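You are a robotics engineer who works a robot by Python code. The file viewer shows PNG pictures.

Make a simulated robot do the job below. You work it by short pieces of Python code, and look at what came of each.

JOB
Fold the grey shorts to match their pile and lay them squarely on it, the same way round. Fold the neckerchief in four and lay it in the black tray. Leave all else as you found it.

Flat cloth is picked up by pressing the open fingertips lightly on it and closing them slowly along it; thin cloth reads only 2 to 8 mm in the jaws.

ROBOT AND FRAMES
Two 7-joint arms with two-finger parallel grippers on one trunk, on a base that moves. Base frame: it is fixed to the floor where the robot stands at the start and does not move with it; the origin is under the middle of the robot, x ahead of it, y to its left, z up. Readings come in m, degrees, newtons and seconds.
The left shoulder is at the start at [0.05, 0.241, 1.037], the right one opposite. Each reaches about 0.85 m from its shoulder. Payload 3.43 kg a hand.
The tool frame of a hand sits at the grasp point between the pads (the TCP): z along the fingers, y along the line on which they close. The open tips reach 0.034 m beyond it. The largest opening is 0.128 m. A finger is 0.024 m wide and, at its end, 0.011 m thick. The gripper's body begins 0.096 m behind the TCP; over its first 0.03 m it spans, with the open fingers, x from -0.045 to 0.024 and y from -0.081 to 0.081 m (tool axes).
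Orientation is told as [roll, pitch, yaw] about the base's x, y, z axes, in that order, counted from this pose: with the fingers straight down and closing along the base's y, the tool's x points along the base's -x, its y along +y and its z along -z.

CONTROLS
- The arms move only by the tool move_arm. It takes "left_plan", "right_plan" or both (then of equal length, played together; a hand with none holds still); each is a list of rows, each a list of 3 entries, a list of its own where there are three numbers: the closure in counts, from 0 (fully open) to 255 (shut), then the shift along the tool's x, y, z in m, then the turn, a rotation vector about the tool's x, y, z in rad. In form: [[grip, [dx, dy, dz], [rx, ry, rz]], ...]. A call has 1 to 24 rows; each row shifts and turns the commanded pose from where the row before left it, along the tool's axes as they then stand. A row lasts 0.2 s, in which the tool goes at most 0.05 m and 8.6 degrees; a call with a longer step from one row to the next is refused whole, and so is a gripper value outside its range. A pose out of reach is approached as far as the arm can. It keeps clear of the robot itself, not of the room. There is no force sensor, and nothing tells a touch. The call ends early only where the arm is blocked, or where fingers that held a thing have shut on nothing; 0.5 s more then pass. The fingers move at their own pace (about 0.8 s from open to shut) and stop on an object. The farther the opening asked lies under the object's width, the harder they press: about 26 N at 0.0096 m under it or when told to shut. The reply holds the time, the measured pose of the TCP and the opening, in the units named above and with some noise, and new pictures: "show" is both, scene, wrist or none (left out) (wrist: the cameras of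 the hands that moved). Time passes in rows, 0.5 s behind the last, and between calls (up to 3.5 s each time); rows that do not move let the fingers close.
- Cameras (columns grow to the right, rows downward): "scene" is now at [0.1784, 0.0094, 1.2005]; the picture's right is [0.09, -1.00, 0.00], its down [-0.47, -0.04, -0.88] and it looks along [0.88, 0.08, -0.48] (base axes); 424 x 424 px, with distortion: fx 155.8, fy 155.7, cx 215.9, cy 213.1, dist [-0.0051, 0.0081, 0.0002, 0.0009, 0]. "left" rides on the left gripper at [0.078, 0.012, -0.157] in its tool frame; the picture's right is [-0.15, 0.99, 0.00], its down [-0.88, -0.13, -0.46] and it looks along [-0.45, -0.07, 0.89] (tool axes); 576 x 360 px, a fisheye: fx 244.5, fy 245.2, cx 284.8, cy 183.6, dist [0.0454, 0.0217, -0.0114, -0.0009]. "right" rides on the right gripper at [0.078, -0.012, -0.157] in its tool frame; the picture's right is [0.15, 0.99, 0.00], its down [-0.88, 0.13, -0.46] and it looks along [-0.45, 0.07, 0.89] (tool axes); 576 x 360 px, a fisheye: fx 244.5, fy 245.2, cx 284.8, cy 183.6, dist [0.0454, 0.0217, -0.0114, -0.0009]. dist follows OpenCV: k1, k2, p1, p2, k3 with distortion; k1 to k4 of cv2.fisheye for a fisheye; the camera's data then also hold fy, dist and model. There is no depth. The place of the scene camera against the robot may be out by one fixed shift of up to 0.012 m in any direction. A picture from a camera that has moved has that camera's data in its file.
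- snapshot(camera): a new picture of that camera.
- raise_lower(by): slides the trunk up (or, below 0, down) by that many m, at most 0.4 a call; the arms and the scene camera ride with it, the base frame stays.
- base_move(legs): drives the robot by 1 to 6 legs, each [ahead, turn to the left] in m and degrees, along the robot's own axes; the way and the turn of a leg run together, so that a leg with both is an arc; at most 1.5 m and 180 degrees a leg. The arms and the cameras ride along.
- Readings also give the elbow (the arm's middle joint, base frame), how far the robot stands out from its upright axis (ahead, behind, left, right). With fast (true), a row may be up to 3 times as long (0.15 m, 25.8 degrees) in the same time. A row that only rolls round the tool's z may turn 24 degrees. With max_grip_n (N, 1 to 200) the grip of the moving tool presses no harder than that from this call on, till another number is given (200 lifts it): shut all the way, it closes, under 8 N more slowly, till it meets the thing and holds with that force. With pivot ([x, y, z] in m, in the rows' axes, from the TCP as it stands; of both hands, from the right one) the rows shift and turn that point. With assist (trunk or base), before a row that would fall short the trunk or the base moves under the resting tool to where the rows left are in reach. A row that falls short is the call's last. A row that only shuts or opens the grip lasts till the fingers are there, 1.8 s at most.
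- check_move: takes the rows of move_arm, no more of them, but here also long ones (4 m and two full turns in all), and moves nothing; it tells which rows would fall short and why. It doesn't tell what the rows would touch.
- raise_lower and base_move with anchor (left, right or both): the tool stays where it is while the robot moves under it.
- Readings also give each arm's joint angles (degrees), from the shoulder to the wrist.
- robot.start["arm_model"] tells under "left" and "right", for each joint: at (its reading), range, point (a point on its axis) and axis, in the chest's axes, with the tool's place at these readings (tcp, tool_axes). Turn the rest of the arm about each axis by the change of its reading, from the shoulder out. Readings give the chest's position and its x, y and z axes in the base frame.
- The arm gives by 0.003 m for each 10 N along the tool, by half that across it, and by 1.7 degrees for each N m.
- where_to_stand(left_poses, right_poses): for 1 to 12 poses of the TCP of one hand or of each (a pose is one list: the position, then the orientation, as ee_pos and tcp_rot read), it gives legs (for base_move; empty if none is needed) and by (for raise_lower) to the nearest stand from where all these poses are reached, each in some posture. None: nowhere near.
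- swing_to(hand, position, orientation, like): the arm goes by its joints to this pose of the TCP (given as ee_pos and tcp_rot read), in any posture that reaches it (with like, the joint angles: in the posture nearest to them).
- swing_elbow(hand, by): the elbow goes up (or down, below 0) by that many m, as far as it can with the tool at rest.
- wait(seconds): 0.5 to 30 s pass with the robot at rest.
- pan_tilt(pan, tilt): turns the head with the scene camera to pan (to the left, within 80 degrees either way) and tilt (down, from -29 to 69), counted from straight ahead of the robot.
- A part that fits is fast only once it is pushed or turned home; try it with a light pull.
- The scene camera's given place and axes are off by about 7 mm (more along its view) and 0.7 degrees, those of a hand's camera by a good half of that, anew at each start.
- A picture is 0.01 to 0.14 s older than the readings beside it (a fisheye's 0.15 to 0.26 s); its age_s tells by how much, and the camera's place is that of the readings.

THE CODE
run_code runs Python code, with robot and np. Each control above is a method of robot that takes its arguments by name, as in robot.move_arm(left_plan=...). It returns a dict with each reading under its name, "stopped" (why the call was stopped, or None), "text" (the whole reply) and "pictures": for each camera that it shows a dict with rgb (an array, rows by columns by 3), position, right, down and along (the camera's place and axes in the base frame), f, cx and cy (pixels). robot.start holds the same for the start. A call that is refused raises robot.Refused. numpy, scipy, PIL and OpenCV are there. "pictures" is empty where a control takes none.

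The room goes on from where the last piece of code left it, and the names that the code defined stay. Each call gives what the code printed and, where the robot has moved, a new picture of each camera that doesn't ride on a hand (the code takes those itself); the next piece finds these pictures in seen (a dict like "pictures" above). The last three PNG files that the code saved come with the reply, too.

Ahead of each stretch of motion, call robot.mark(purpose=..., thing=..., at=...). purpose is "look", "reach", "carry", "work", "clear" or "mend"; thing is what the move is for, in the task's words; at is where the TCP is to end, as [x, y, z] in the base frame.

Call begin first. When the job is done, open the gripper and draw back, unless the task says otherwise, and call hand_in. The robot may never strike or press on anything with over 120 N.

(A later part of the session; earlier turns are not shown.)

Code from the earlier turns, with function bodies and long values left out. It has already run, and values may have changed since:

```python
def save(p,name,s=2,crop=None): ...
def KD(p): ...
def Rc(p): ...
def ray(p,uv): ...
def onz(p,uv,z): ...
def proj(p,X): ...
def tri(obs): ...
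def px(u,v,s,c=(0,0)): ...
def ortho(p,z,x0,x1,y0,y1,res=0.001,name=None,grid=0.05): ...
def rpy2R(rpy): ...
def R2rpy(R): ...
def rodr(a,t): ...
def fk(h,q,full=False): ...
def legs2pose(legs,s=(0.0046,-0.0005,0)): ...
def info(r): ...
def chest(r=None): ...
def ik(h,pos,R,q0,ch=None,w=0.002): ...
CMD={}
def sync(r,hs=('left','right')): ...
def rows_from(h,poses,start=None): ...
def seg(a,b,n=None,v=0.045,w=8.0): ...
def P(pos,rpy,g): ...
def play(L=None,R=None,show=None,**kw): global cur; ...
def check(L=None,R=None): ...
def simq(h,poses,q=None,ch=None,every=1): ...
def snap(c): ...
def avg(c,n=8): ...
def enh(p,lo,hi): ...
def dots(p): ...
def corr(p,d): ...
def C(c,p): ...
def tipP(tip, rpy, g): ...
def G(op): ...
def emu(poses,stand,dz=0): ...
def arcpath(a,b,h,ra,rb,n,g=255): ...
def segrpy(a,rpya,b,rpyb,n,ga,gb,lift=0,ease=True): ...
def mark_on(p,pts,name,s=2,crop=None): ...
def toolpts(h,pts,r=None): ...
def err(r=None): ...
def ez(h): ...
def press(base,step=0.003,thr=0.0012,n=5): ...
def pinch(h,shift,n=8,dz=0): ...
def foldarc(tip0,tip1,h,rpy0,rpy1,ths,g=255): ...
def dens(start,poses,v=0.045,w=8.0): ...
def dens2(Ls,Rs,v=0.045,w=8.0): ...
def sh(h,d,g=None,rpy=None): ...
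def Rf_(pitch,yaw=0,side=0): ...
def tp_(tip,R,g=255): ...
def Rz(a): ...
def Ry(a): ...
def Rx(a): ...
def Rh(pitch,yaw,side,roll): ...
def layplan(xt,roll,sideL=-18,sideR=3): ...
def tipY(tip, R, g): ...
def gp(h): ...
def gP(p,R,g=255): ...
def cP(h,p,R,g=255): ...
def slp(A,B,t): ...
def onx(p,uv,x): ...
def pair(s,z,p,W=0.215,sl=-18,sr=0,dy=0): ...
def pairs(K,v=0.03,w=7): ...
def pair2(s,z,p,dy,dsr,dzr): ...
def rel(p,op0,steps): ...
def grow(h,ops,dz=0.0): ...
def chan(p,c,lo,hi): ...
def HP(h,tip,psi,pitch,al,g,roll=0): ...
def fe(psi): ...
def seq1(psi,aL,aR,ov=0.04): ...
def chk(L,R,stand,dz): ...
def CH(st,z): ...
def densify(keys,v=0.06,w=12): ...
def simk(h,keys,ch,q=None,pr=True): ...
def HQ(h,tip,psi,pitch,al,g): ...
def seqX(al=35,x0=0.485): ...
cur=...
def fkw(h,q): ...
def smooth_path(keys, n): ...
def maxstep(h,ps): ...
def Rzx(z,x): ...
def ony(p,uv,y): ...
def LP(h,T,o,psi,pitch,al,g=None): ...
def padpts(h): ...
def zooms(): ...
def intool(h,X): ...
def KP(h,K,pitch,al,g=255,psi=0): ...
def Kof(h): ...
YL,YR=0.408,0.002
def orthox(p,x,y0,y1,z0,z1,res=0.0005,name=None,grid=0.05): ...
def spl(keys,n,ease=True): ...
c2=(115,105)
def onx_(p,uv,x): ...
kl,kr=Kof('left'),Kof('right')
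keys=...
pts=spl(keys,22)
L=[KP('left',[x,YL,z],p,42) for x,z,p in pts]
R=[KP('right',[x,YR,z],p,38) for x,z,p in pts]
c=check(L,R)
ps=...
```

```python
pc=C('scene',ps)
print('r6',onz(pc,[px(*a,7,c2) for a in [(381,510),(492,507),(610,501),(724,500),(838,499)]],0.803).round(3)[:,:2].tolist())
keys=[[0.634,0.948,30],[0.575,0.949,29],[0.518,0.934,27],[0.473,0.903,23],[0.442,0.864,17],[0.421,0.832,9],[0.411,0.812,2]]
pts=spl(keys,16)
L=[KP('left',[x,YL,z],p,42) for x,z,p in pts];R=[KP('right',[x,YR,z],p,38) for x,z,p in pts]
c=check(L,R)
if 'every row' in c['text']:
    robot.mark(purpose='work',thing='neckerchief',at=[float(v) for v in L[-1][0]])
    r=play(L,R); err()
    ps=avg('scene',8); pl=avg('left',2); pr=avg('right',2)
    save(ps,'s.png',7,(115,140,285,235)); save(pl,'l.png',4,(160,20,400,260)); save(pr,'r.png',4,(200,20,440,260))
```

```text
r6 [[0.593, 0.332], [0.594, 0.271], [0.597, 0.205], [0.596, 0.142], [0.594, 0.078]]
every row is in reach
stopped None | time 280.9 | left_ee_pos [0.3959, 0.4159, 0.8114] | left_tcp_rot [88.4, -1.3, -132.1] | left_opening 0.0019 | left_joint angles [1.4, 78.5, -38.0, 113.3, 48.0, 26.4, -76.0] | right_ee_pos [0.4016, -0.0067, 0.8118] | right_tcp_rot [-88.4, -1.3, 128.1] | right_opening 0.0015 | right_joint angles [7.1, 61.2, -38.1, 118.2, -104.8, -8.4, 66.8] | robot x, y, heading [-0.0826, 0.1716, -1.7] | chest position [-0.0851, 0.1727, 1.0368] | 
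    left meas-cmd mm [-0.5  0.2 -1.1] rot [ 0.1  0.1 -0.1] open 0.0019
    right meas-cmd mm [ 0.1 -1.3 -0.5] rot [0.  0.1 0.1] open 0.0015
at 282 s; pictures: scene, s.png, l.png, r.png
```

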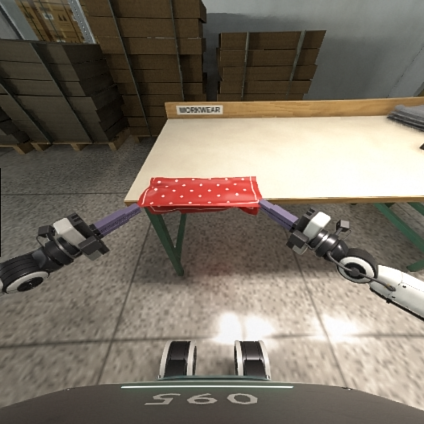

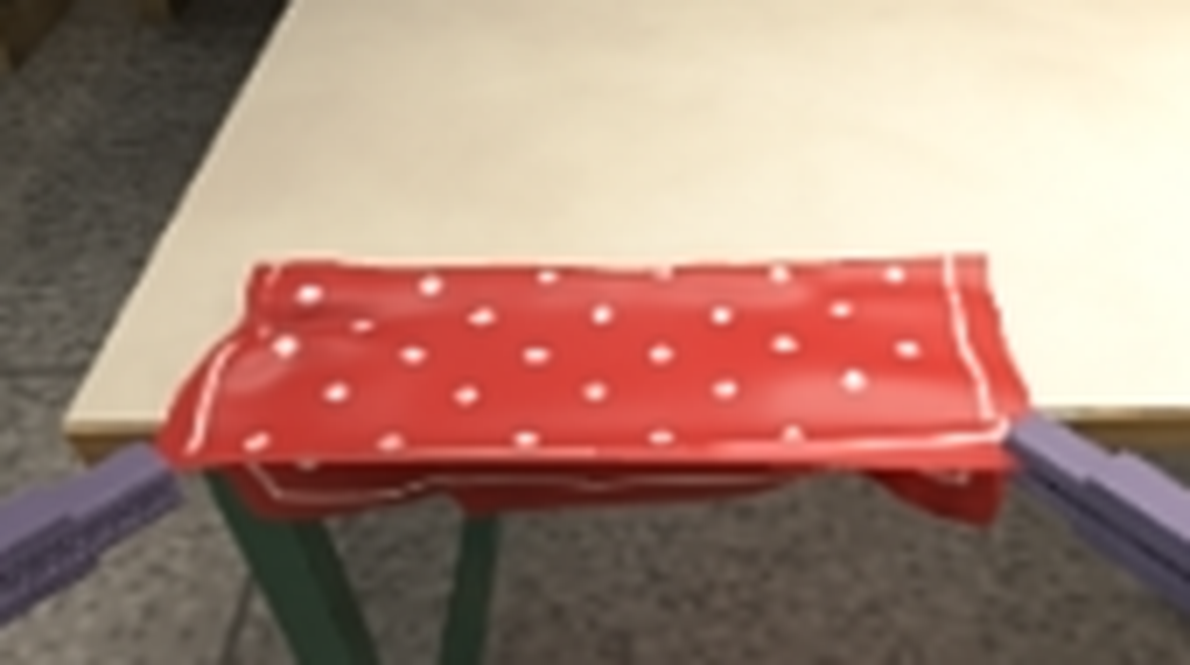

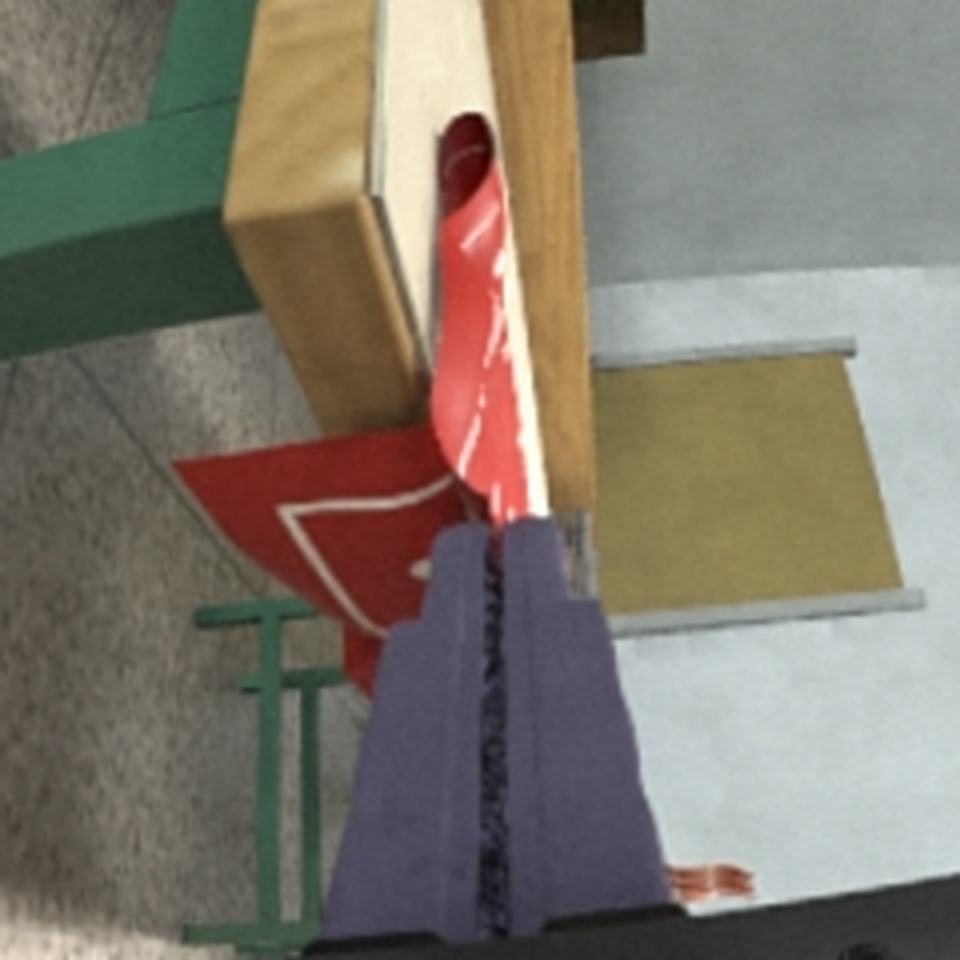

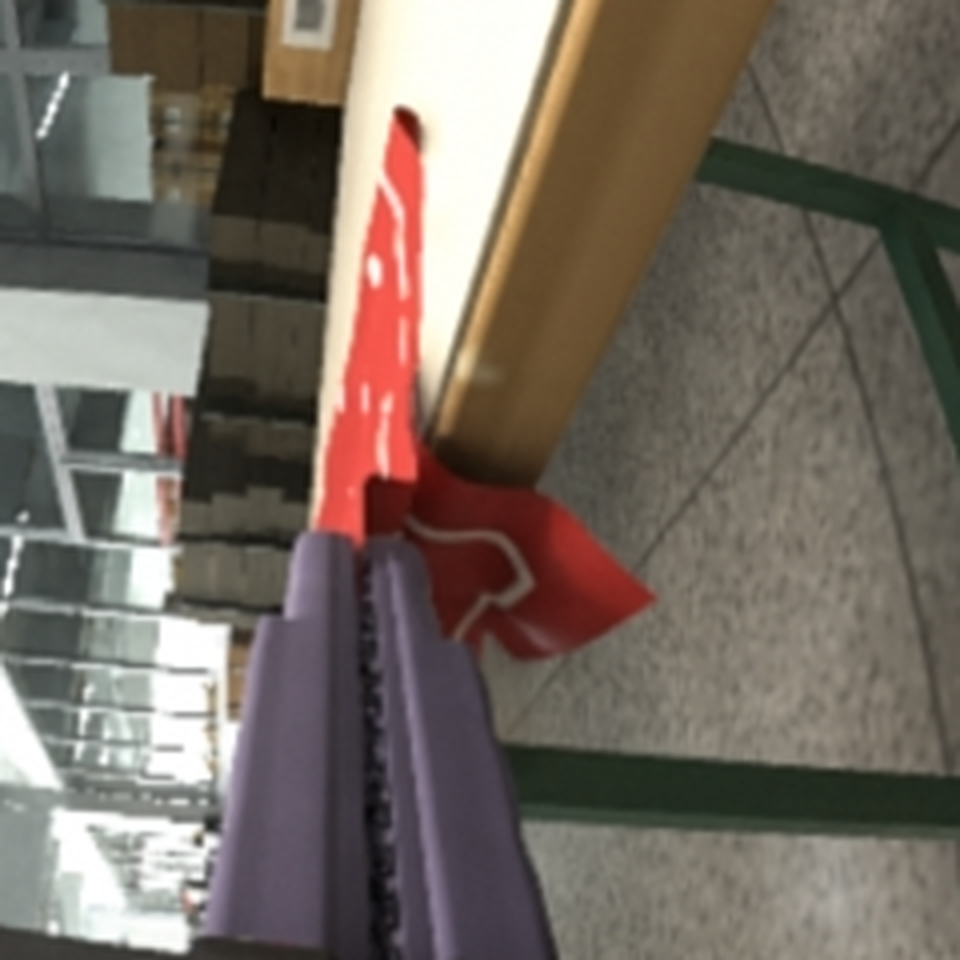

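```python
pc=C('scene',ps);c2=(115,140)
print('C',tri([(pl,px(172,461,4,(160,20))),(pc,px(268,520,7,c2))]))
print('Cw',tri([(pl,px(283,512,4,(160,20))),(pc,px(280,497,7,c2))]))
print('D',tri([(pr,px(657,599,4,(200,20))),(pc,px(990,527,7,c2))]))
print('crestL',tri([(pl,px(470,113,4,(160,20))),(pc,px(252,266,7,c2))]))
print('crestR',tri([(pr,px(400,106,4,(200,20))),(pc,px(986,254,7,c2))]))
print('hem',onx_(pc,[px(*a,7,c2) for a in [(470,515),(600,510),(700,502),(800,483)]],0.452).tolist())
ortho(pc,0.806,0.38,0.66,-0.05,0.47,0.0005,'o1.png')
```

```text
C (array([0.4672, 0.3863, 0.7302]), [0.002, 0.002])
Cw (array([0.4583, 0.3701, 0.7558]), [0.0031, 0.0031])
D (array([0.4346, 0.0139, 0.7439]), [0.0045, 0.0045])
crestL (array([0.5741, 0.3932, 0.8132]), [0.0035, 0.0035])
crestR (array([ 5.811e-01, -5.000e-04,  8.067e-01]), [0.0028, 0.0028])
hem [[0.452, 0.275, 0.75], [0.452, 0.21, 0.751], [0.452, 0.159, 0.756], [0.452, 0.109, 0.768]]
at 282 s; pictures: o1.png
```

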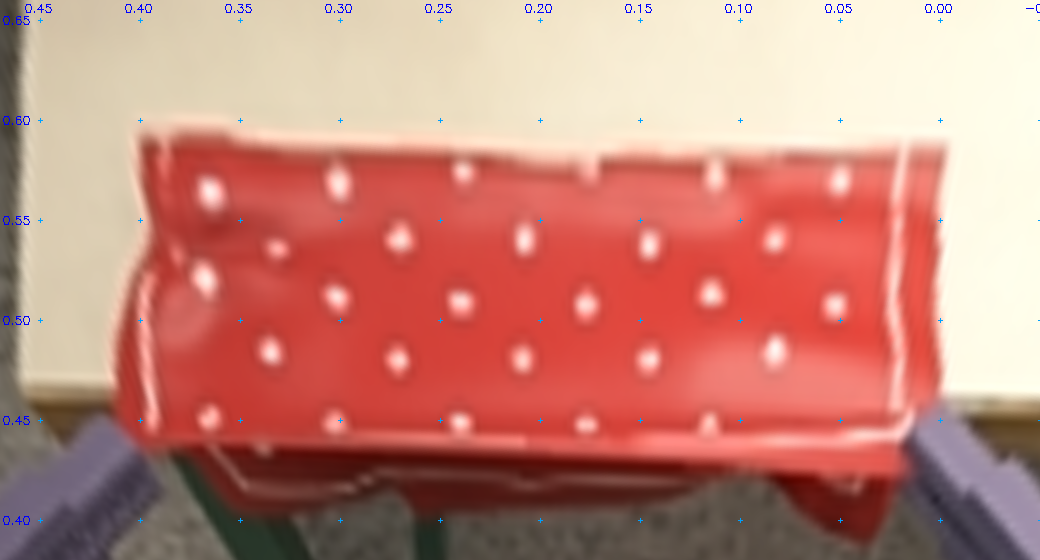

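```python
YM=0.205
RP=Rh(22,0,0,180)
print(RP.round(2))
k=Kof('left')
ax=np.array([np.cos(np.radians(42)),-np.sin(np.radians(42)),0])
L=[KP('left',k+[-0.002,0,-0.004],0,42,G(0.012)),KP('left',k+[-0.002,0,-0.012],0,42,G(0.035)),KP('left',k+[-0.002,0.001,-0.019],0,42,G(0.05)),
   KP('left',k+[0,0,-0.023]-0.010*ax,0,42,G(0.055)),KP('left',k+[0,0,-0.022]-0.028*ax,0,42,G(0.055))]
a=KP('left',k+[0,0,-0.005]-0.05*ax,3,42,G(0.055));L.append(a)
end=tipP([0.553,YM,0.855],RP,G(0.058))
m=[np.array([0.41,0.39,0.915]),slp(a[1],end[1],0.45),G(0.056)]
L+=smooth_path([a,m,end],15)
print(maxstep('left',L));c=check(L,None);q=simq('left',L,every=3)
```

```text
[[ 0.93 -0.    0.37]
 [-0.   -1.    0.  ]
 [ 0.37 -0.   -0.93]]
(np.float64(0.0414), np.float64(7.0))
left hand would fall short: row 19, 20, 21 (row 19: joint 1, 2 at its end (1 is at the shoulder); short by 0.005 m and 1.0 degrees; another posture of the arm reaches the last pose; with assist the robot looks for a place from which the rows are in reach)
0 [0.394 0.416 0.808] [  1.  77. -38. 112.  47.  28. -78.] 0.0 0.0
3 [0.389 0.422 0.789] [ -0.  76. -40. 109.  45.  31. -78.] 0.0 0.0
6 [0.361 0.449 0.83 ] [ -4.  96. -40. 119.  58.  35. -81.] 0.0 0.0
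9 [0.375 0.433 0.881] [ -5. 112. -26. 126.  57.  21. -72.] 0.0 0.0
12 [0.404 0.398 0.912] [-16. 133.  -6. 125.  59.  14. -61.] 0.0 0.0
15 [0.447 0.342 0.922] [-27. 146.  17. 115. -34.  14.  38.] 0.0001 0.1
18 [0.505 0.267 0.91 ] [-65. 146.  70.  95. -87.  59.  69.] 0.0064 1.9
19 [0.527 0.237 0.902] [-65. 146.  69.  96. -89.  55.  67.] 0.0355 9.9
20 [0.551 0.205 0.891] [-65. 146.  67.  96. -92.  51.  64.] 0.0679 17.9
at 282 s; pictures: scene
```

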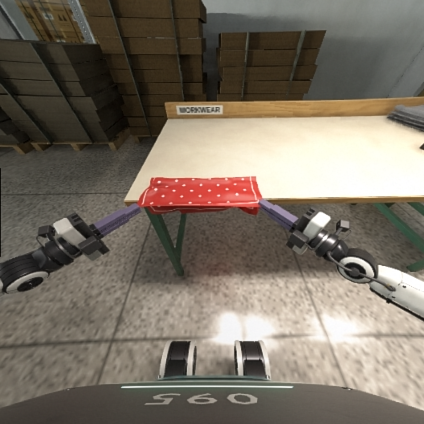

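```python
L0=L[:6]
qa=np.array(cur['left_joint angles'],float)
for p,R_,g in L0: qa,e,an=ik('left',p,R_,qa)
print(qa.round(0))
for seed in ([85,25,-60,75,80,-85,-105],[70,25,-40,75,60,-85,-105]):
    q1,e,an=ik('left',end[0],end[1],np.array(seed,float));print(q1.round(0),round(e,4))
    for t in np.linspace(0,1,7):
        p,R_=fkw('left',qa+(q1-qa)*t);print('  ',(p+0.034*R_[:,2]).round(3),R_[:,2].round(2),R_[:,0].round(2))
for mp,fr in (([0.47,0.41,0.93],0.35),([0.49,0.40,0.93],0.3),([0.46,0.36,0.93],0.3)):
    m=[np.array(mp),slp(a[1],end[1],fr),G(0.056)]
    Lx=L0+smooth_path([a,m,end],17);print(mp,maxstep('left',Lx));check(Lx,None)
```

```text
[ -5.  89. -41. 115.  56.  39. -80.]
[  91.   10.  -77.   64.   67.  -89. -126.] 0.0
   [0.385 0.426 0.806] [ 0.74 -0.67 -0.04] [ 0.67  0.74 -0.04]
   [0.459 0.44  0.747] [ 0.81 -0.55 -0.2 ] [0.57 0.82 0.06]
   [0.522 0.41  0.704] [ 0.79 -0.49 -0.37] [0.57 0.81 0.13]
   [0.568 0.345 0.691] [ 0.69 -0.48 -0.54] [0.66 0.72 0.19]
   [0.59  0.274 0.714] [ 0.54 -0.44 -0.71] [0.8  0.54 0.28]
   [0.588 0.223 0.771] [ 0.42 -0.28 -0.86] [0.9  0.27 0.35]
   [0.564 0.205 0.859] [ 0.37 -0.   -0.93] [0.93 0.   0.37]
[  83.    6.  -61.   64.   52.  -97. -131.] 0.0
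   [0.385 0.426 0.806] [ 0.74 -0.67 -0.04] [ 0.67  0.74 -0.04]
   [0.462 0.44  0.75 ] [ 0.81 -0.55 -0.2 ] [0.57 0.81 0.11]
   [0.53 0.42 0.71] [ 0.81 -0.46 -0.37] [0.56 0.8  0.22]
   [0.582 0.367 0.697] [ 0.73 -0.42 -0.54] [0.64 0.71 0.3 ]
   [0.607 0.3   0.72 ] [ 0.6  -0.37 -0.71] [0.76 0.54 0.36]
   [0.601 0.24  0.775] [ 0.47 -0.24 -0.85] [0.87 0.28 0.4 ]
   [0.564 0.205 0.859] [ 0.37 -0.   -0.93] [0.93 0.   0.37]
[0.47, 0.41, 0.93] (np.float64(0.0361), np.float64(7.6))
left hand would fall short: row 21, 22, 23 (row 21: joint 1, 2 at its end (1 is at the shoulder); short by 0.014 m and 3.0 degrees; another posture of the arm reaches the last pose; with assist the robot looks for a place from which the rows are in reach)
[0.49, 0.4, 0.93] (np.float64(0.0333), np.float64(8.3))
every row is in reach
[0.46, 0.36, 0.93] (np.float64(0.0283), np.float64(8.3))
every row is in reach
at 282 s; pictures: scene
```

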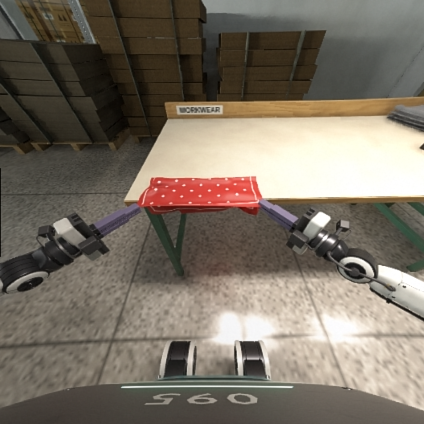

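```python
def handpts(pose):
    p,R,g=pose;o=0.128*(1-g/255)/2;pts=[]
    for s in (-1,1):
        for x in (-0.012,0.012):
            pts+= [[x,s*(o+0.011),0.034],[x,s*o,0.034],[x,s*(o+0.016),-0.01],[x,s*(o+0.018),-0.09]]
        for x in (-0.045,0.024): pts+=[[x,s*0.081,-0.096],[x,s*0.081,-0.126]]
    for dy in (-0.03,0.03): pts+=[[0.105,dy,-0.14],[0.105,dy,-0.18],[0.055,dy,-0.14]]
    return p+np.array(pts)@R.T
def clear_tab(poses,xe=0.46):
    out=[]
    for ps_ in poses:
        X=handpts(ps_);d=np.maximum.reduce([xe-X[:,0],X[:,2]-0.80,X[:,1]-0.462,0.773-X[:,2]]);out.append(round(float(d.min()),3))
    return out
a0=[a[0]+[0.004,0,0.0],a[1],a[2]]
m1=[np.array([0.385,0.43,0.875]),slp(a[1],end[1],0.06),G(0.056)]
m2=[np.array([0.465,0.36,0.93]),slp(a[1],end[1],0.32),G(0.056)]
m3=[np.array([0.525,0.27,0.92]),slp(a[1],end[1],0.72),G(0.056)]
Lx=L0+seg(a,m1,2)+smooth_path([m1,m2,m3,end],16)
print(maxstep('left',Lx),clear_tab(Lx));c=check(Lx,None);q=simq('left',Lx,every=3)
```

```text
(np.float64(0.0372), np.float64(7.3)) [0.032, 0.032, 0.032, 0.038, 0.051, 0.065, 0.056, 0.044, 0.047, 0.059, 0.068, 0.074, 0.078, 0.079, 0.079, 0.078, 0.076, 0.073, 0.07, 0.067, 0.063, 0.06, 0.057, 0.055]
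every row is in reach
0 [0.394 0.416 0.808] [  1.  77. -38. 112.  47.  28. -78.] 0.0 0.0
3 [0.389 0.422 0.789] [ -0.  76. -40. 109.  45.  31. -78.] 0.0 0.0
6 [0.372 0.44  0.841] [ -2.  94. -38. 119.  59.  33. -80.] 0.0 0.0
9 [0.416 0.409 0.906] [ 15.  89. -30. 122. -15.   9.  -2.] 0.0004 0.1
12 [0.46  0.365 0.929] [ 49.  71. -45. 117. -92.  35.  70.] 0.0 0.0
15 [0.498 0.315 0.93 ] [  69.   52.  -54.  106. -104.   63.   71.] 0.0 0.0
18 [0.528 0.265 0.918] [  82.   33.  -64.   90. -109.   80.   65.] 0.0 0.0
21 [0.546 0.224 0.901] [  88.   18.  -72.   74. -113.   87.   58.] 0.0 0.0
23 [0.551 0.205 0.891] [  90.    9.  -76.   64. -114.   90.   54.] 0.0 0.0
at 282 s; pictures: scene
```

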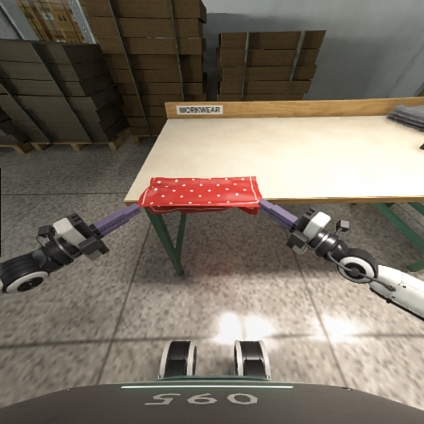

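```python
robot.mark(purpose='reach',thing='neckerchief',at=[float(v) for v in Lx[-1][0]])
r=play(Lx,None); err()
ps=avg('scene',8); pl=avg('left',4); pr=avg('right',2)
save(ps,'s.png',7,(115,130,285,235)); save(pl,'l.png',2); ortho(pl,0.806,0.38,0.68,-0.05,0.47,0.0005,'o1.png')
```

```text
stopped None | time 288.5 | left_ee_pos [0.5512, 0.2045, 0.8907] | left_tcp_rot [-0.2, 21.8, 179.8] | left_opening 0.0581 | left_joint angles [93.3, 9.8, -81.0, 63.7, -109.2, 87.6, 54.4] | right_ee_pos [0.4016, -0.007, 0.8125] | right_tcp_rot [-88.4, -1.3, 128.1] | right_opening 0.0015 | right_joint angles [7.0, 61.2, -38.0, 118.3, -104.7, -8.4, 66.8] | robot x, y, heading [-0.0826, 0.1716, -1.7] | chest position [-0.085, 0.1727, 1.0369] | 
    left meas-cmd mm [-0.2 -0.5 -0.3] rot [ 0.2  0.2 -0.1] open 0.0581
    right meas-cmd mm [ 0.1 -1.6  0.2] rot [0.  0.1 0.1] open 0.0015
at 289 s; pictures: scene, s.png, l.png, o1.png
```

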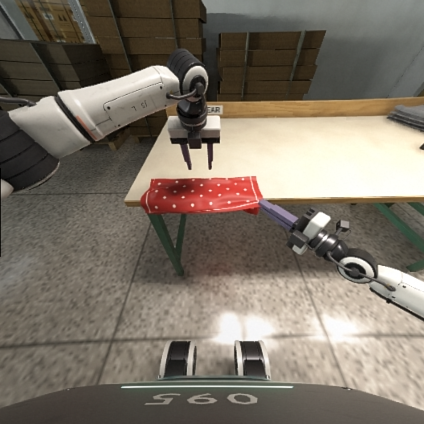

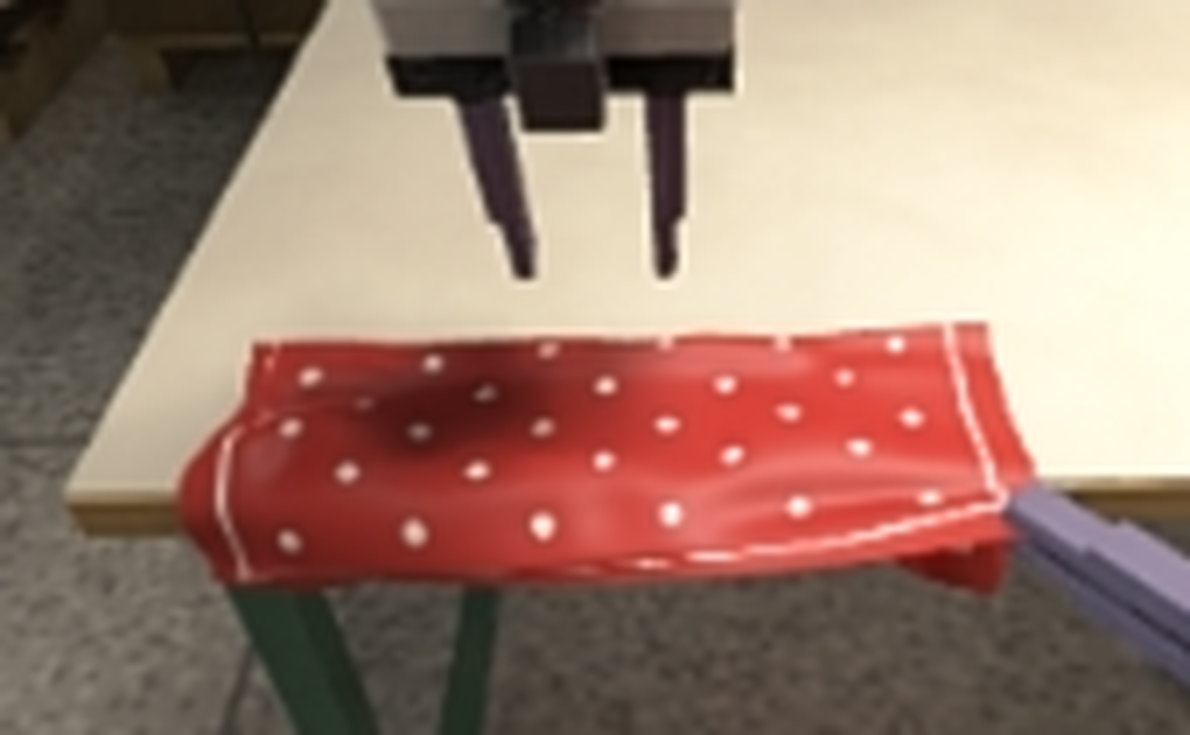

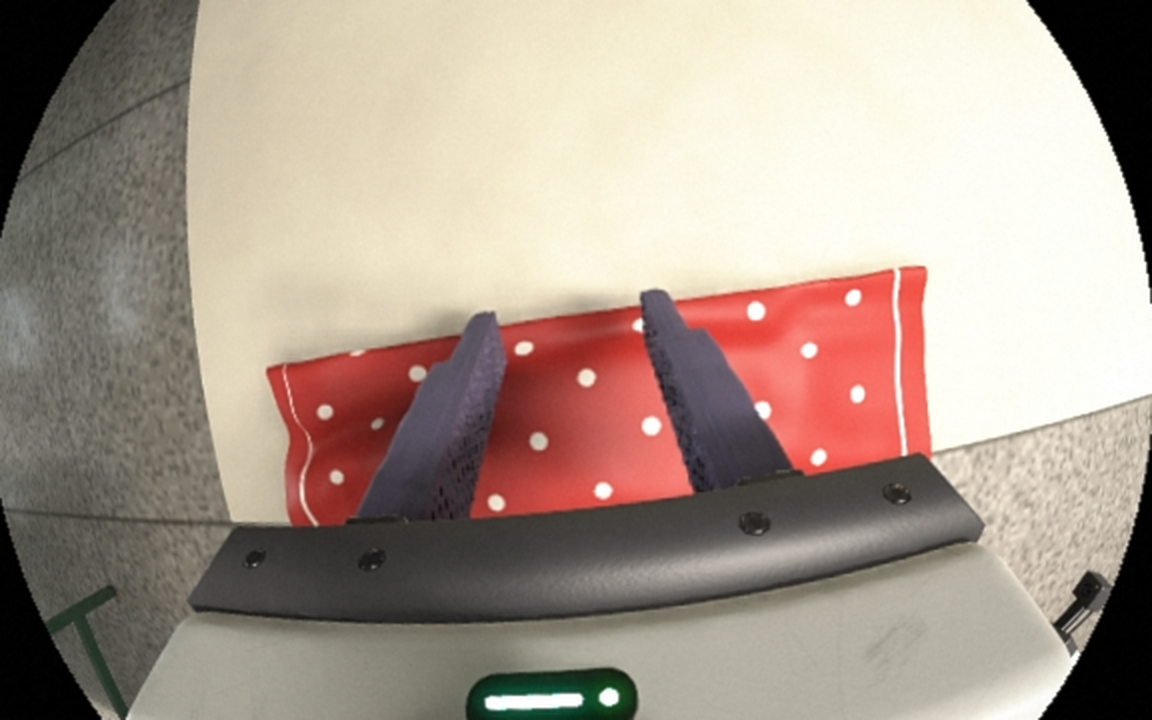

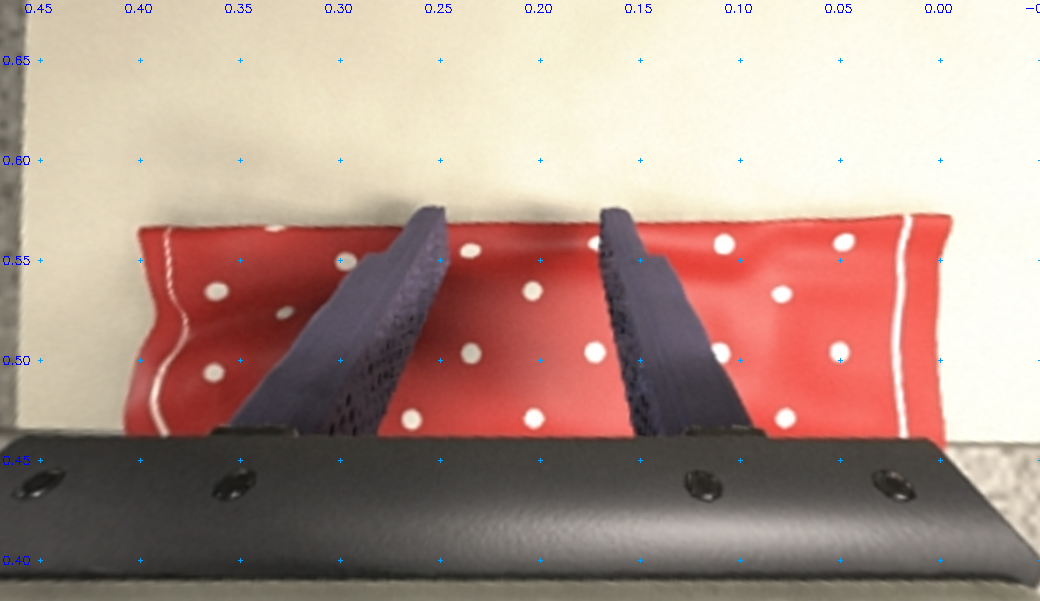

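```python
YM=0.2025
pin=tipP([0.548,YM,0.8010],RP,G(0.058))
L=[[CMD['left'][0]+(pin[0]-CMD['left'][0])*t,RP,pin[2]] for t in (0.35,0.68,0.88,0.97,1.0)]
k=Kof('right');ax=np.array([np.cos(np.radians(38)),np.sin(np.radians(38)),0])
R=[CMD['right']]*4+[KP('right',k+[-0.002,0,-0.004],0,38,G(0.012)),KP('right',k+[-0.002,0,-0.012],0,38,G(0.035)),KP('right',k+[-0.002,-0.001,-0.019],0,38,G(0.05)),
   KP('right',k+[0,0,-0.023]-0.010*ax,0,38,G(0.055)),KP('right',k+[0,0,-0.025]-0.028*ax,0,38,G(0.06))]
a=KP('right',k+[0,0,-0.028]-0.05*ax,0,38,G(0.068));R.append(a)
ALS=22
preS=LP('right',[0.398,0.172,0.726],0.098,0,0,ALS)
m=LP('right',[0.378,0.07,0.735],0.085,0,0,30)
R+=smooth_path([a,m,preS],8)
print(maxstep('left',L),maxstep('right',R),clear_tab(R));c=check(L,R)
if 'every row' in c['text']:
    robot.mark(purpose='reach',thing='neckerchief',at=[float(v) for v in R[-1][0]])
    r=play(L,R); err()
    ps=avg('scene',8); pl=avg('left',2); pr=avg('right',4)
    save(ps,'s.png',7,(115,140,285,245)); save(pl,'l.png',2); save(pr,'r.png',4,(170,0,440,260))
```

```text
(np.float64(0.019), np.float64(0.0)) (np.float64(0.0291), np.float64(2.0)) [0.024, 0.024, 0.024, 0.024, 0.026, 0.026, 0.026, 0.032, 0.046, 0.064, 0.07, 0.074, 0.076, 0.076, 0.074, 0.071, 0.065, 0.058]
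every row is in reach
stopped None | time 292.7 | left_ee_pos [0.5464, 0.2023, 0.8377] | left_tcp_rot [-0.1, 21.9, 179.9] | left_opening 0.0581 | left_joint angles [88.5, 11.0, -83.4, 67.0, -112.2, 83.4, 57.5] | right_ee_pos [0.3661, 0.1583, 0.7752] | right_tcp_rot [-90.3, 0.0, 112.0] | right_opening 0.0977 | right_joint angles [5.4, 25.1, -57.3, 117.2, -62.2, -38.7, -12.7] | robot x, y, heading [-0.0826, 0.1716, -1.7] | chest position [-0.0852, 0.1725, 1.0363] | 
    left meas-cmd mm [ 0.  -0.2  0.7] rot [ 0.1  0.1 -0.1] open 0.0581
    right meas-cmd mm [-0.4 -1.   0.2] rot [ 0.1 -0.3  0. ] open 0.0977
at 293 s; pictures: scene, s.png, l.png, r.png
```

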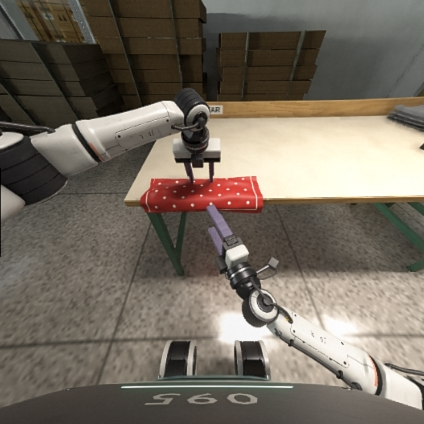

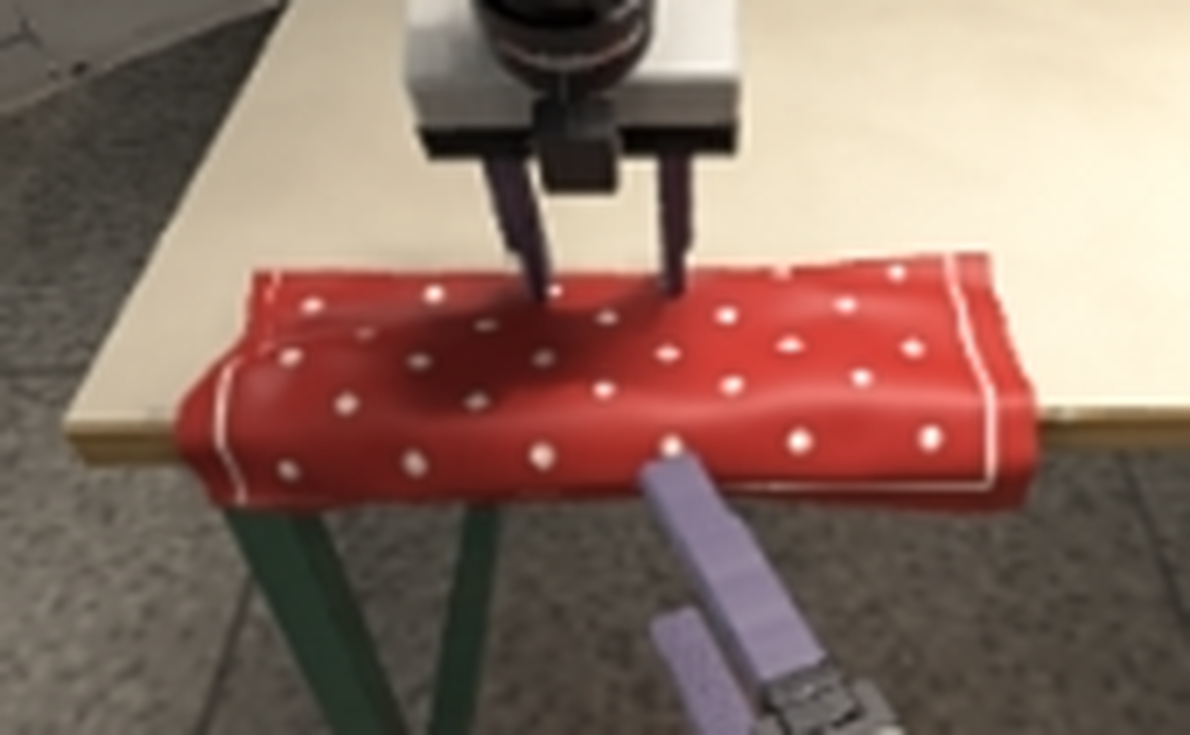

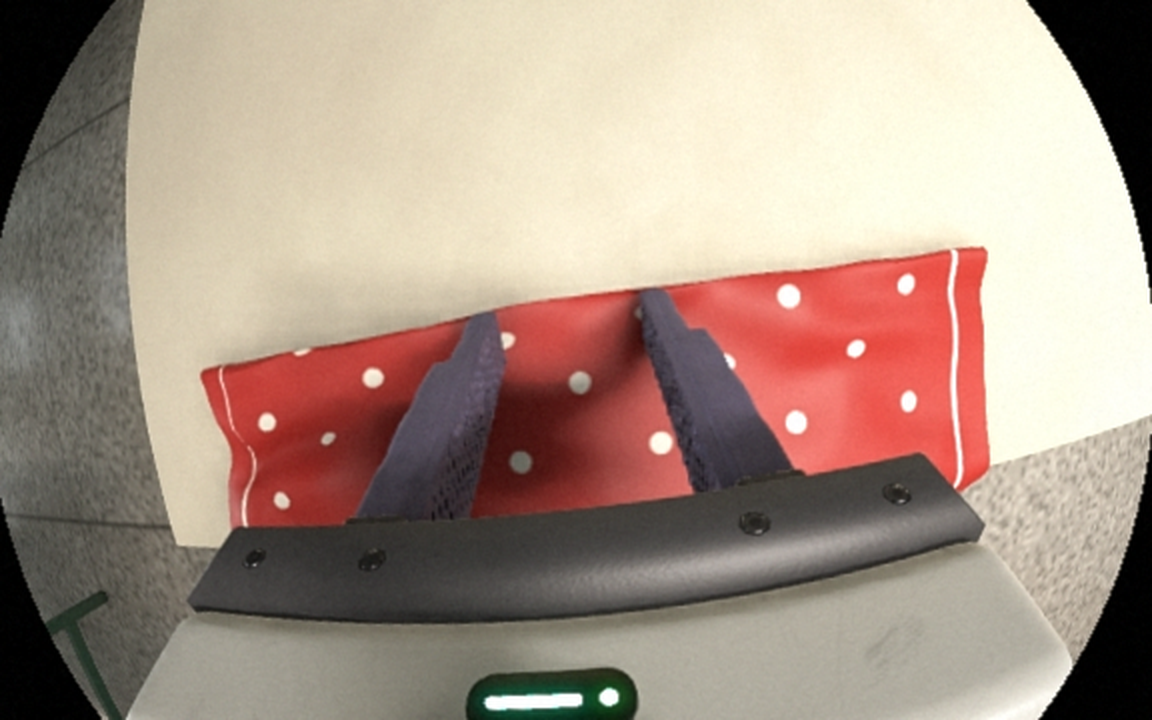

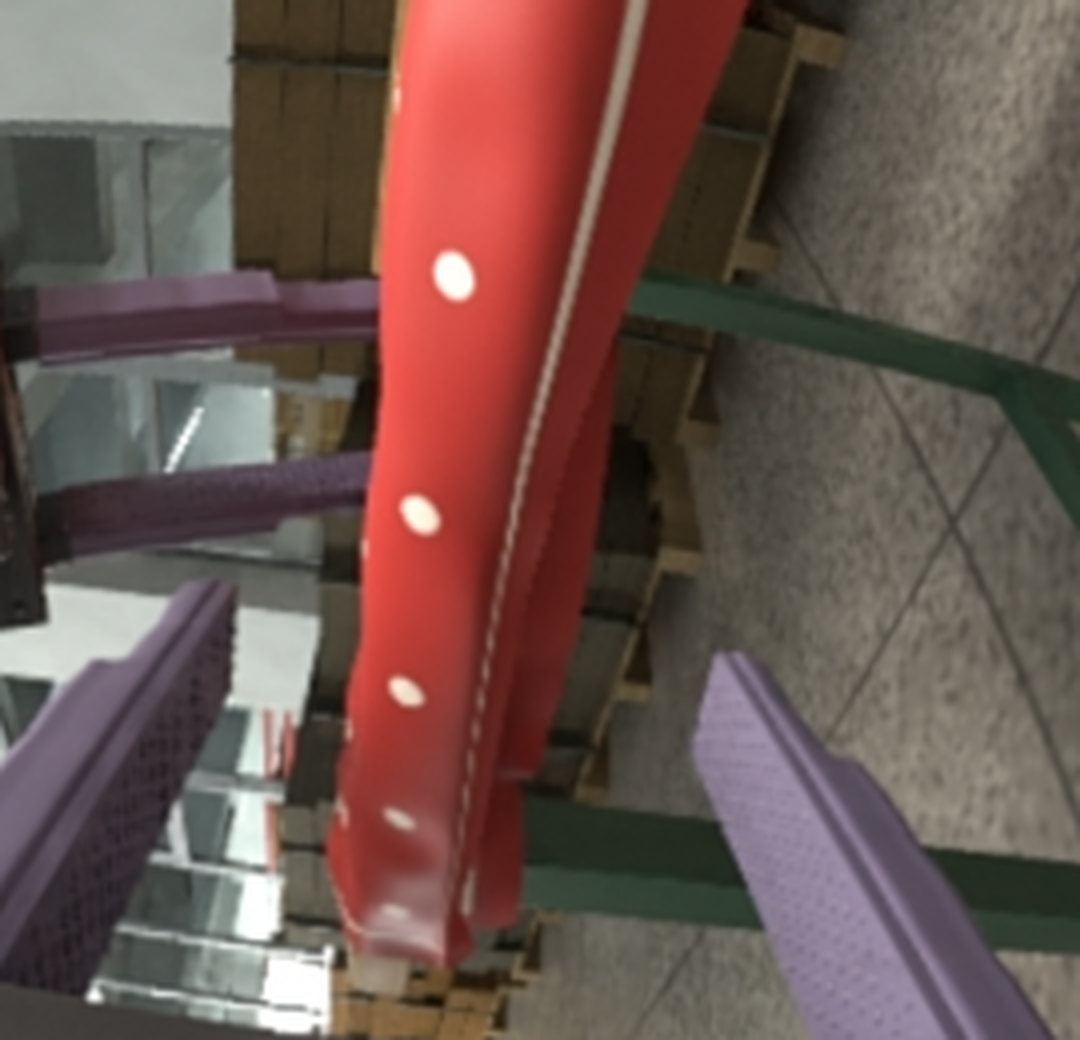

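```python
ps=avg('scene',16);pc=C('scene',ps);pr=avg('right',8);c2=(115,140);c3=(170,0)
for a_,b_ in [((454,276),(799,441)),((420,514),(672,445)),((406,691),(542,456)),((399,818),(415,463))]:
    print('dot',tri([(pr,px(*a_,4,c3)),(pc,px(*b_,7,c2))]))
def curve_pts(uvs_r,uvs_s):
    # points on the right-cam rays that project on the scene polyline
    S=np.array([px(*b_,7,c2) for b_ in uvs_s]);out=[]
    for uv in uvs_r:
        d=ray(pr,[px(*uv,4,c3)])[0];t=np.linspace(0.1,0.45,700);X=pr['position']+t[:,None]*d;u=proj(pc,X)
        e=u[:,1]-np.interp(u[:,0],S[:,0],S[:,1]);i=np.argmin(np.abs(e));out.append(X[i].round(3).tolist())
    return out
print('white',curve_pts([(570,280),(535,420),(512,520),(492,630),(478,720)],[(400,492),(600,488),(740,486),(990,487)]))
print('low hem',curve_pts([(615,340),(606,450),(588,560),(566,660),(545,760)],[(400,503),(600,503),(760,505),(900,512)]))
save(enh(pr,0,160),'r.png',8,(255,60,355,245)); save(enh(ps,0,200),'s.png',14,(165,190,245,222))
print('tips',np.round(padpts('right')[0],3),np.round(padpts('right')[4],3))
```

```text
dot (array([0.4575, 0.112 , 0.7897]), [0.0018, 0.0018])
dot (array([0.454 , 0.1742, 0.7907]), [0.0033, 0.0033])
dot (array([0.4508, 0.2363, 0.7881]), [0.0033, 0.0033])
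dot (array([0.4499, 0.2976, 0.7852]), [0.0041, 0.0041])
white [[0.453, 0.108, 0.764], [0.453, 0.145, 0.765], [0.453, 0.175, 0.766], [0.454, 0.215, 0.765], [0.457, 0.255, 0.763]]
low hem [[0.451, 0.12, 0.752], [0.459, 0.153, 0.746], [0.465, 0.193, 0.741], [0.469, 0.236, 0.738], [0.475, 0.292, 0.734]]
tips [0.393 0.182 0.727] [0.402 0.16  0.727]
at 293 s; pictures: r.png, s.png
```

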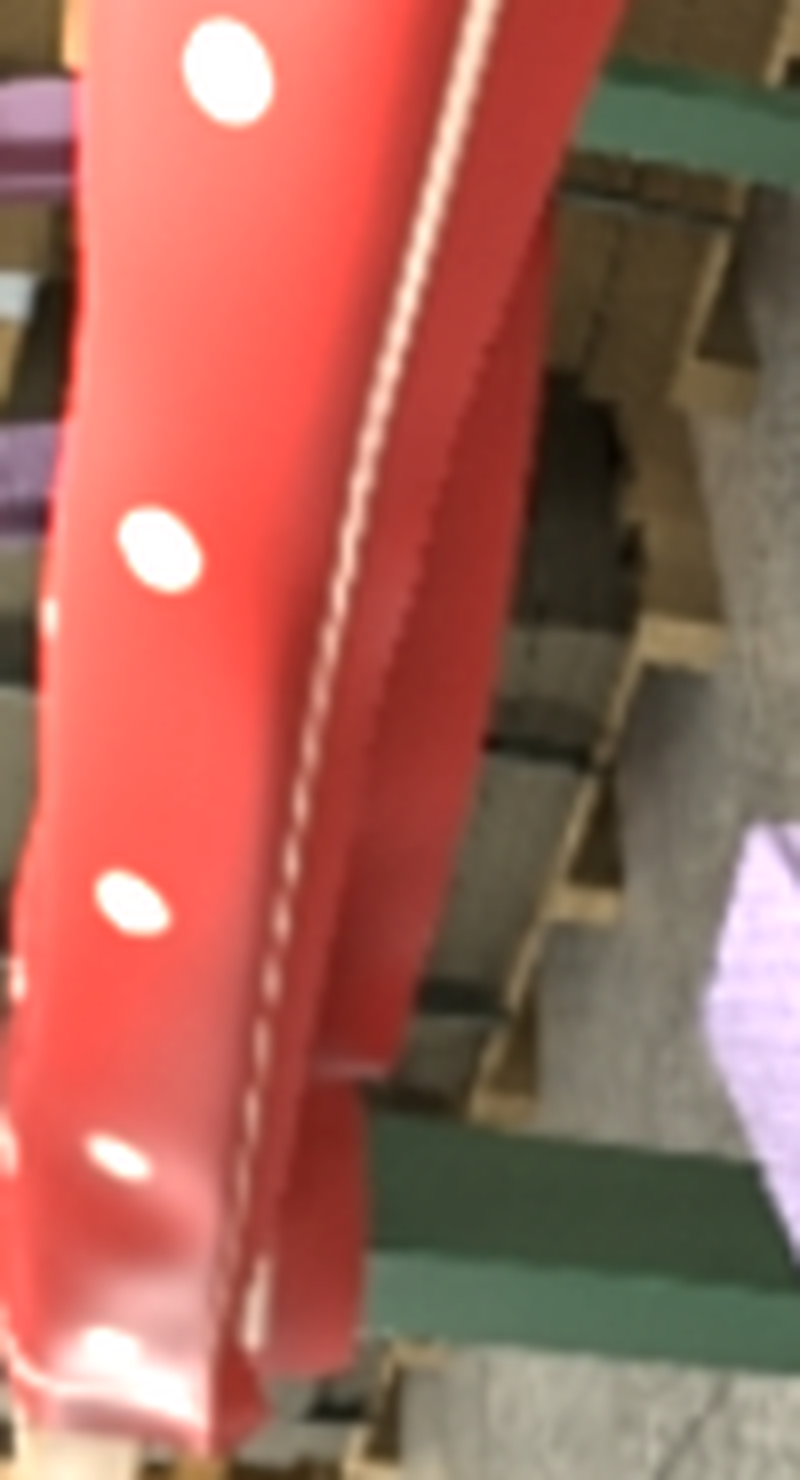

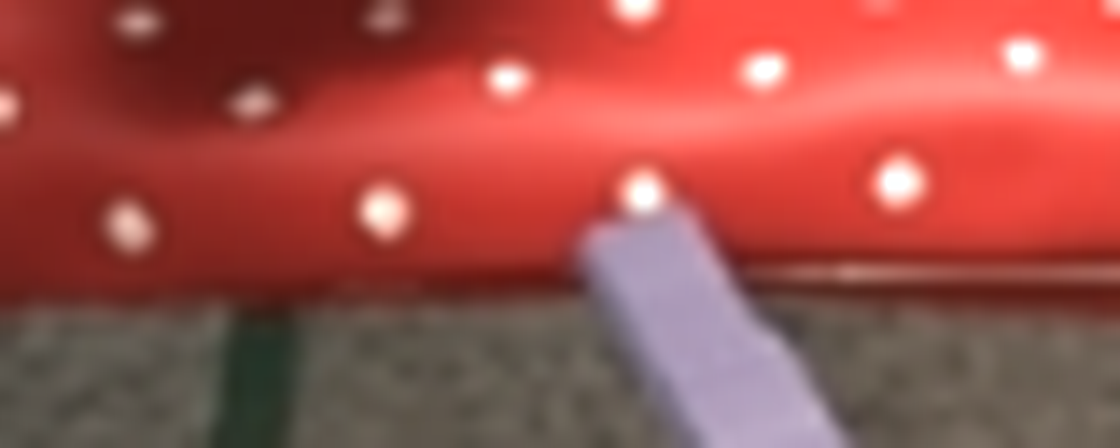

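```python
ALS=8;YT=0.206
a=LP('right',[0.497,YT,0.727],0.098,0,0,ALS)
m=LP('right',[0.445,0.196,0.726],0.098,0,0,13)
R=smooth_path([CMD['right'],m,a],5)
for x,z in [(0.497,0.735),(0.489,0.7415),(0.476,0.746),(0.463,0.752),(0.453,0.759),(0.447,0.767)]:
    R.append(LP('right',[x,YT,z],0.098,0,0,ALS))
print(maxstep('right',R),clear_tab(R));c=check(None,R)
if 'every row' in c['text']:
    robot.mark(purpose='reach',thing='neckerchief',at=[float(v) for v in R[-1][0]])
    r=play(None,R); err()
    ps=avg('scene',8); pr=avg('right',4)
    save(ps,'s.png',7,(115,140,285,245)); save(pr,'r.png',4,(170,0,440,260))
```

```text
(np.float64(0.0221), np.float64(3.8)) [0.04, 0.024, 0.024, 0.024, 0.025, 0.033, 0.031, 0.027, 0.021, 0.014, 0.011]
every row is in reach
stopped None | time 295.4 | left_ee_pos [0.5464, 0.2024, 0.8377] | left_tcp_rot [-0.1, 21.9, 179.9] | left_opening 0.0581 | left_joint angles [88.5, 11.0, -83.5, 67.1, -112.2, 83.3, 57.5] | right_ee_pos [0.4124, 0.2002, 0.8162] | right_tcp_rot [-90.0, -0.1, 98.1] | right_opening 0.0977 | right_joint angles [10.6, 4.3, -57.1, 107.8, -62.7, -53.5, -24.6] | robot x, y, heading [-0.0826, 0.1716, -1.7] | chest position [-0.0852, 0.1727, 1.0369] | 
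    left meas-cmd mm [ 0.  -0.1  0.7] rot [ 0.1  0.1 -0.1] open 0.0581
    right meas-cmd mm [-0.9 -1.1  0.2] rot [0.1 0.  0.1] open 0.0977
at 296 s; pictures: scene, s.png, r.png
```

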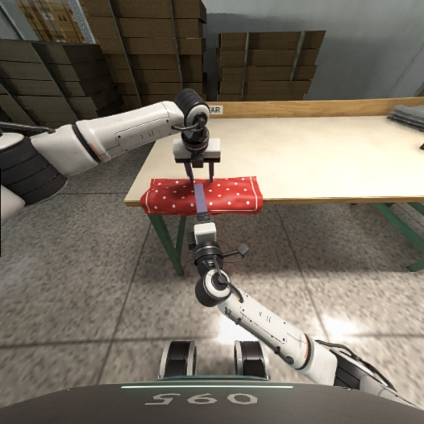

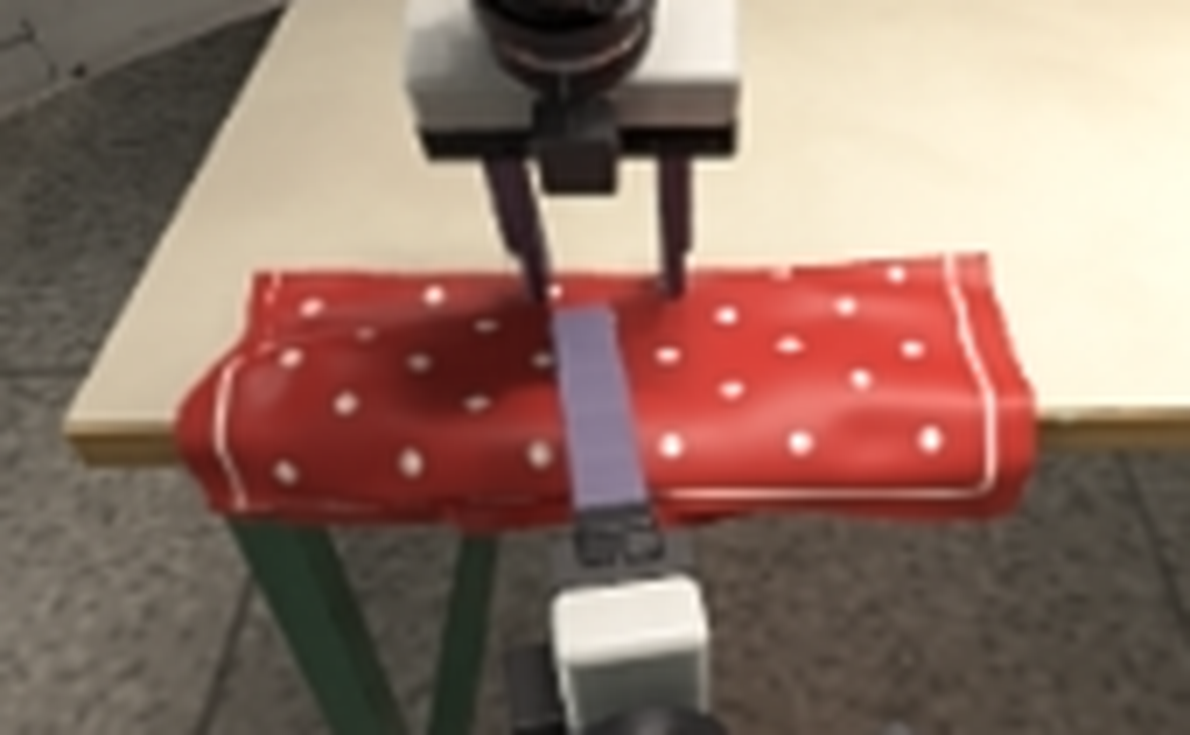

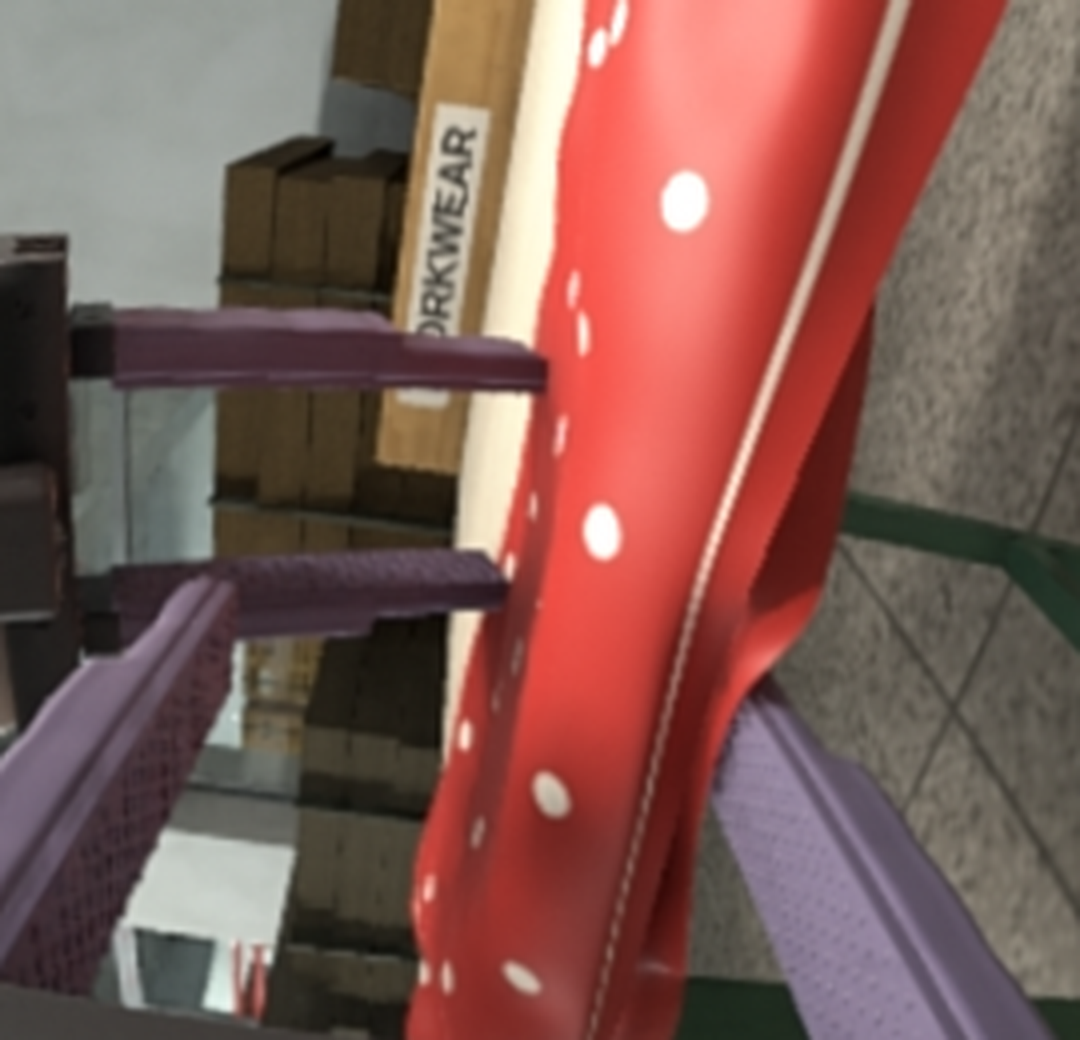

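```python
pr=avg('right',10)
save(enh(pr,0,230),'r.png',10,(290,115,400,235))
def prof(p,uvs,c,s,y): return ony(p,[px(*a_,s,c) for a_ in uvs],y)[:,[0,2]].round(3).tolist()
print('white',prof(pr,[(700,590),(680,660),(660,740)],c3,4,0.204))
print('tophem',prof(pr,[(748,590),(735,640),(712,720)],c3,4,0.204))
print('bothem',prof(pr,[(790,645),(750,690),(720,760)],c3,4,0.204))
print('dot',prof(pr,[(602,532)],c3,4,0.174),prof(pr,[(551,794)],c3,4,0.236))
print(np.round(padpts('right'),3).tolist(),proj(pr,padpts('right')).round(0).tolist())
```

```text
white [[0.495, 0.755], [0.456, 0.767], [0.423, 0.777]]
tophem [[0.5, 0.74], [0.47, 0.751], [0.432, 0.764]]
bothem [[0.472, 0.736], [0.447, 0.752], [0.418, 0.766]]
dot [[0.449, 0.793]] [[0.443, 0.792]]
[[0.444, 0.217, 0.767], [0.434, 0.216, 0.767], [0.425, 0.214, 0.767], [0.415, 0.213, 0.767], [0.448, 0.193, 0.767], [0.438, 0.192, 0.767], [0.428, 0.19, 0.767], [0.418, 0.189, 0.767]] [[338.0, 184.0], [340.0, 189.0], [343.0, 195.0], [345.0, 201.0], [344.0, 159.0], [347.0, 163.0], [350.0, 168.0], [353.0, 173.0]]
at 296 s; pictures: r.png
```

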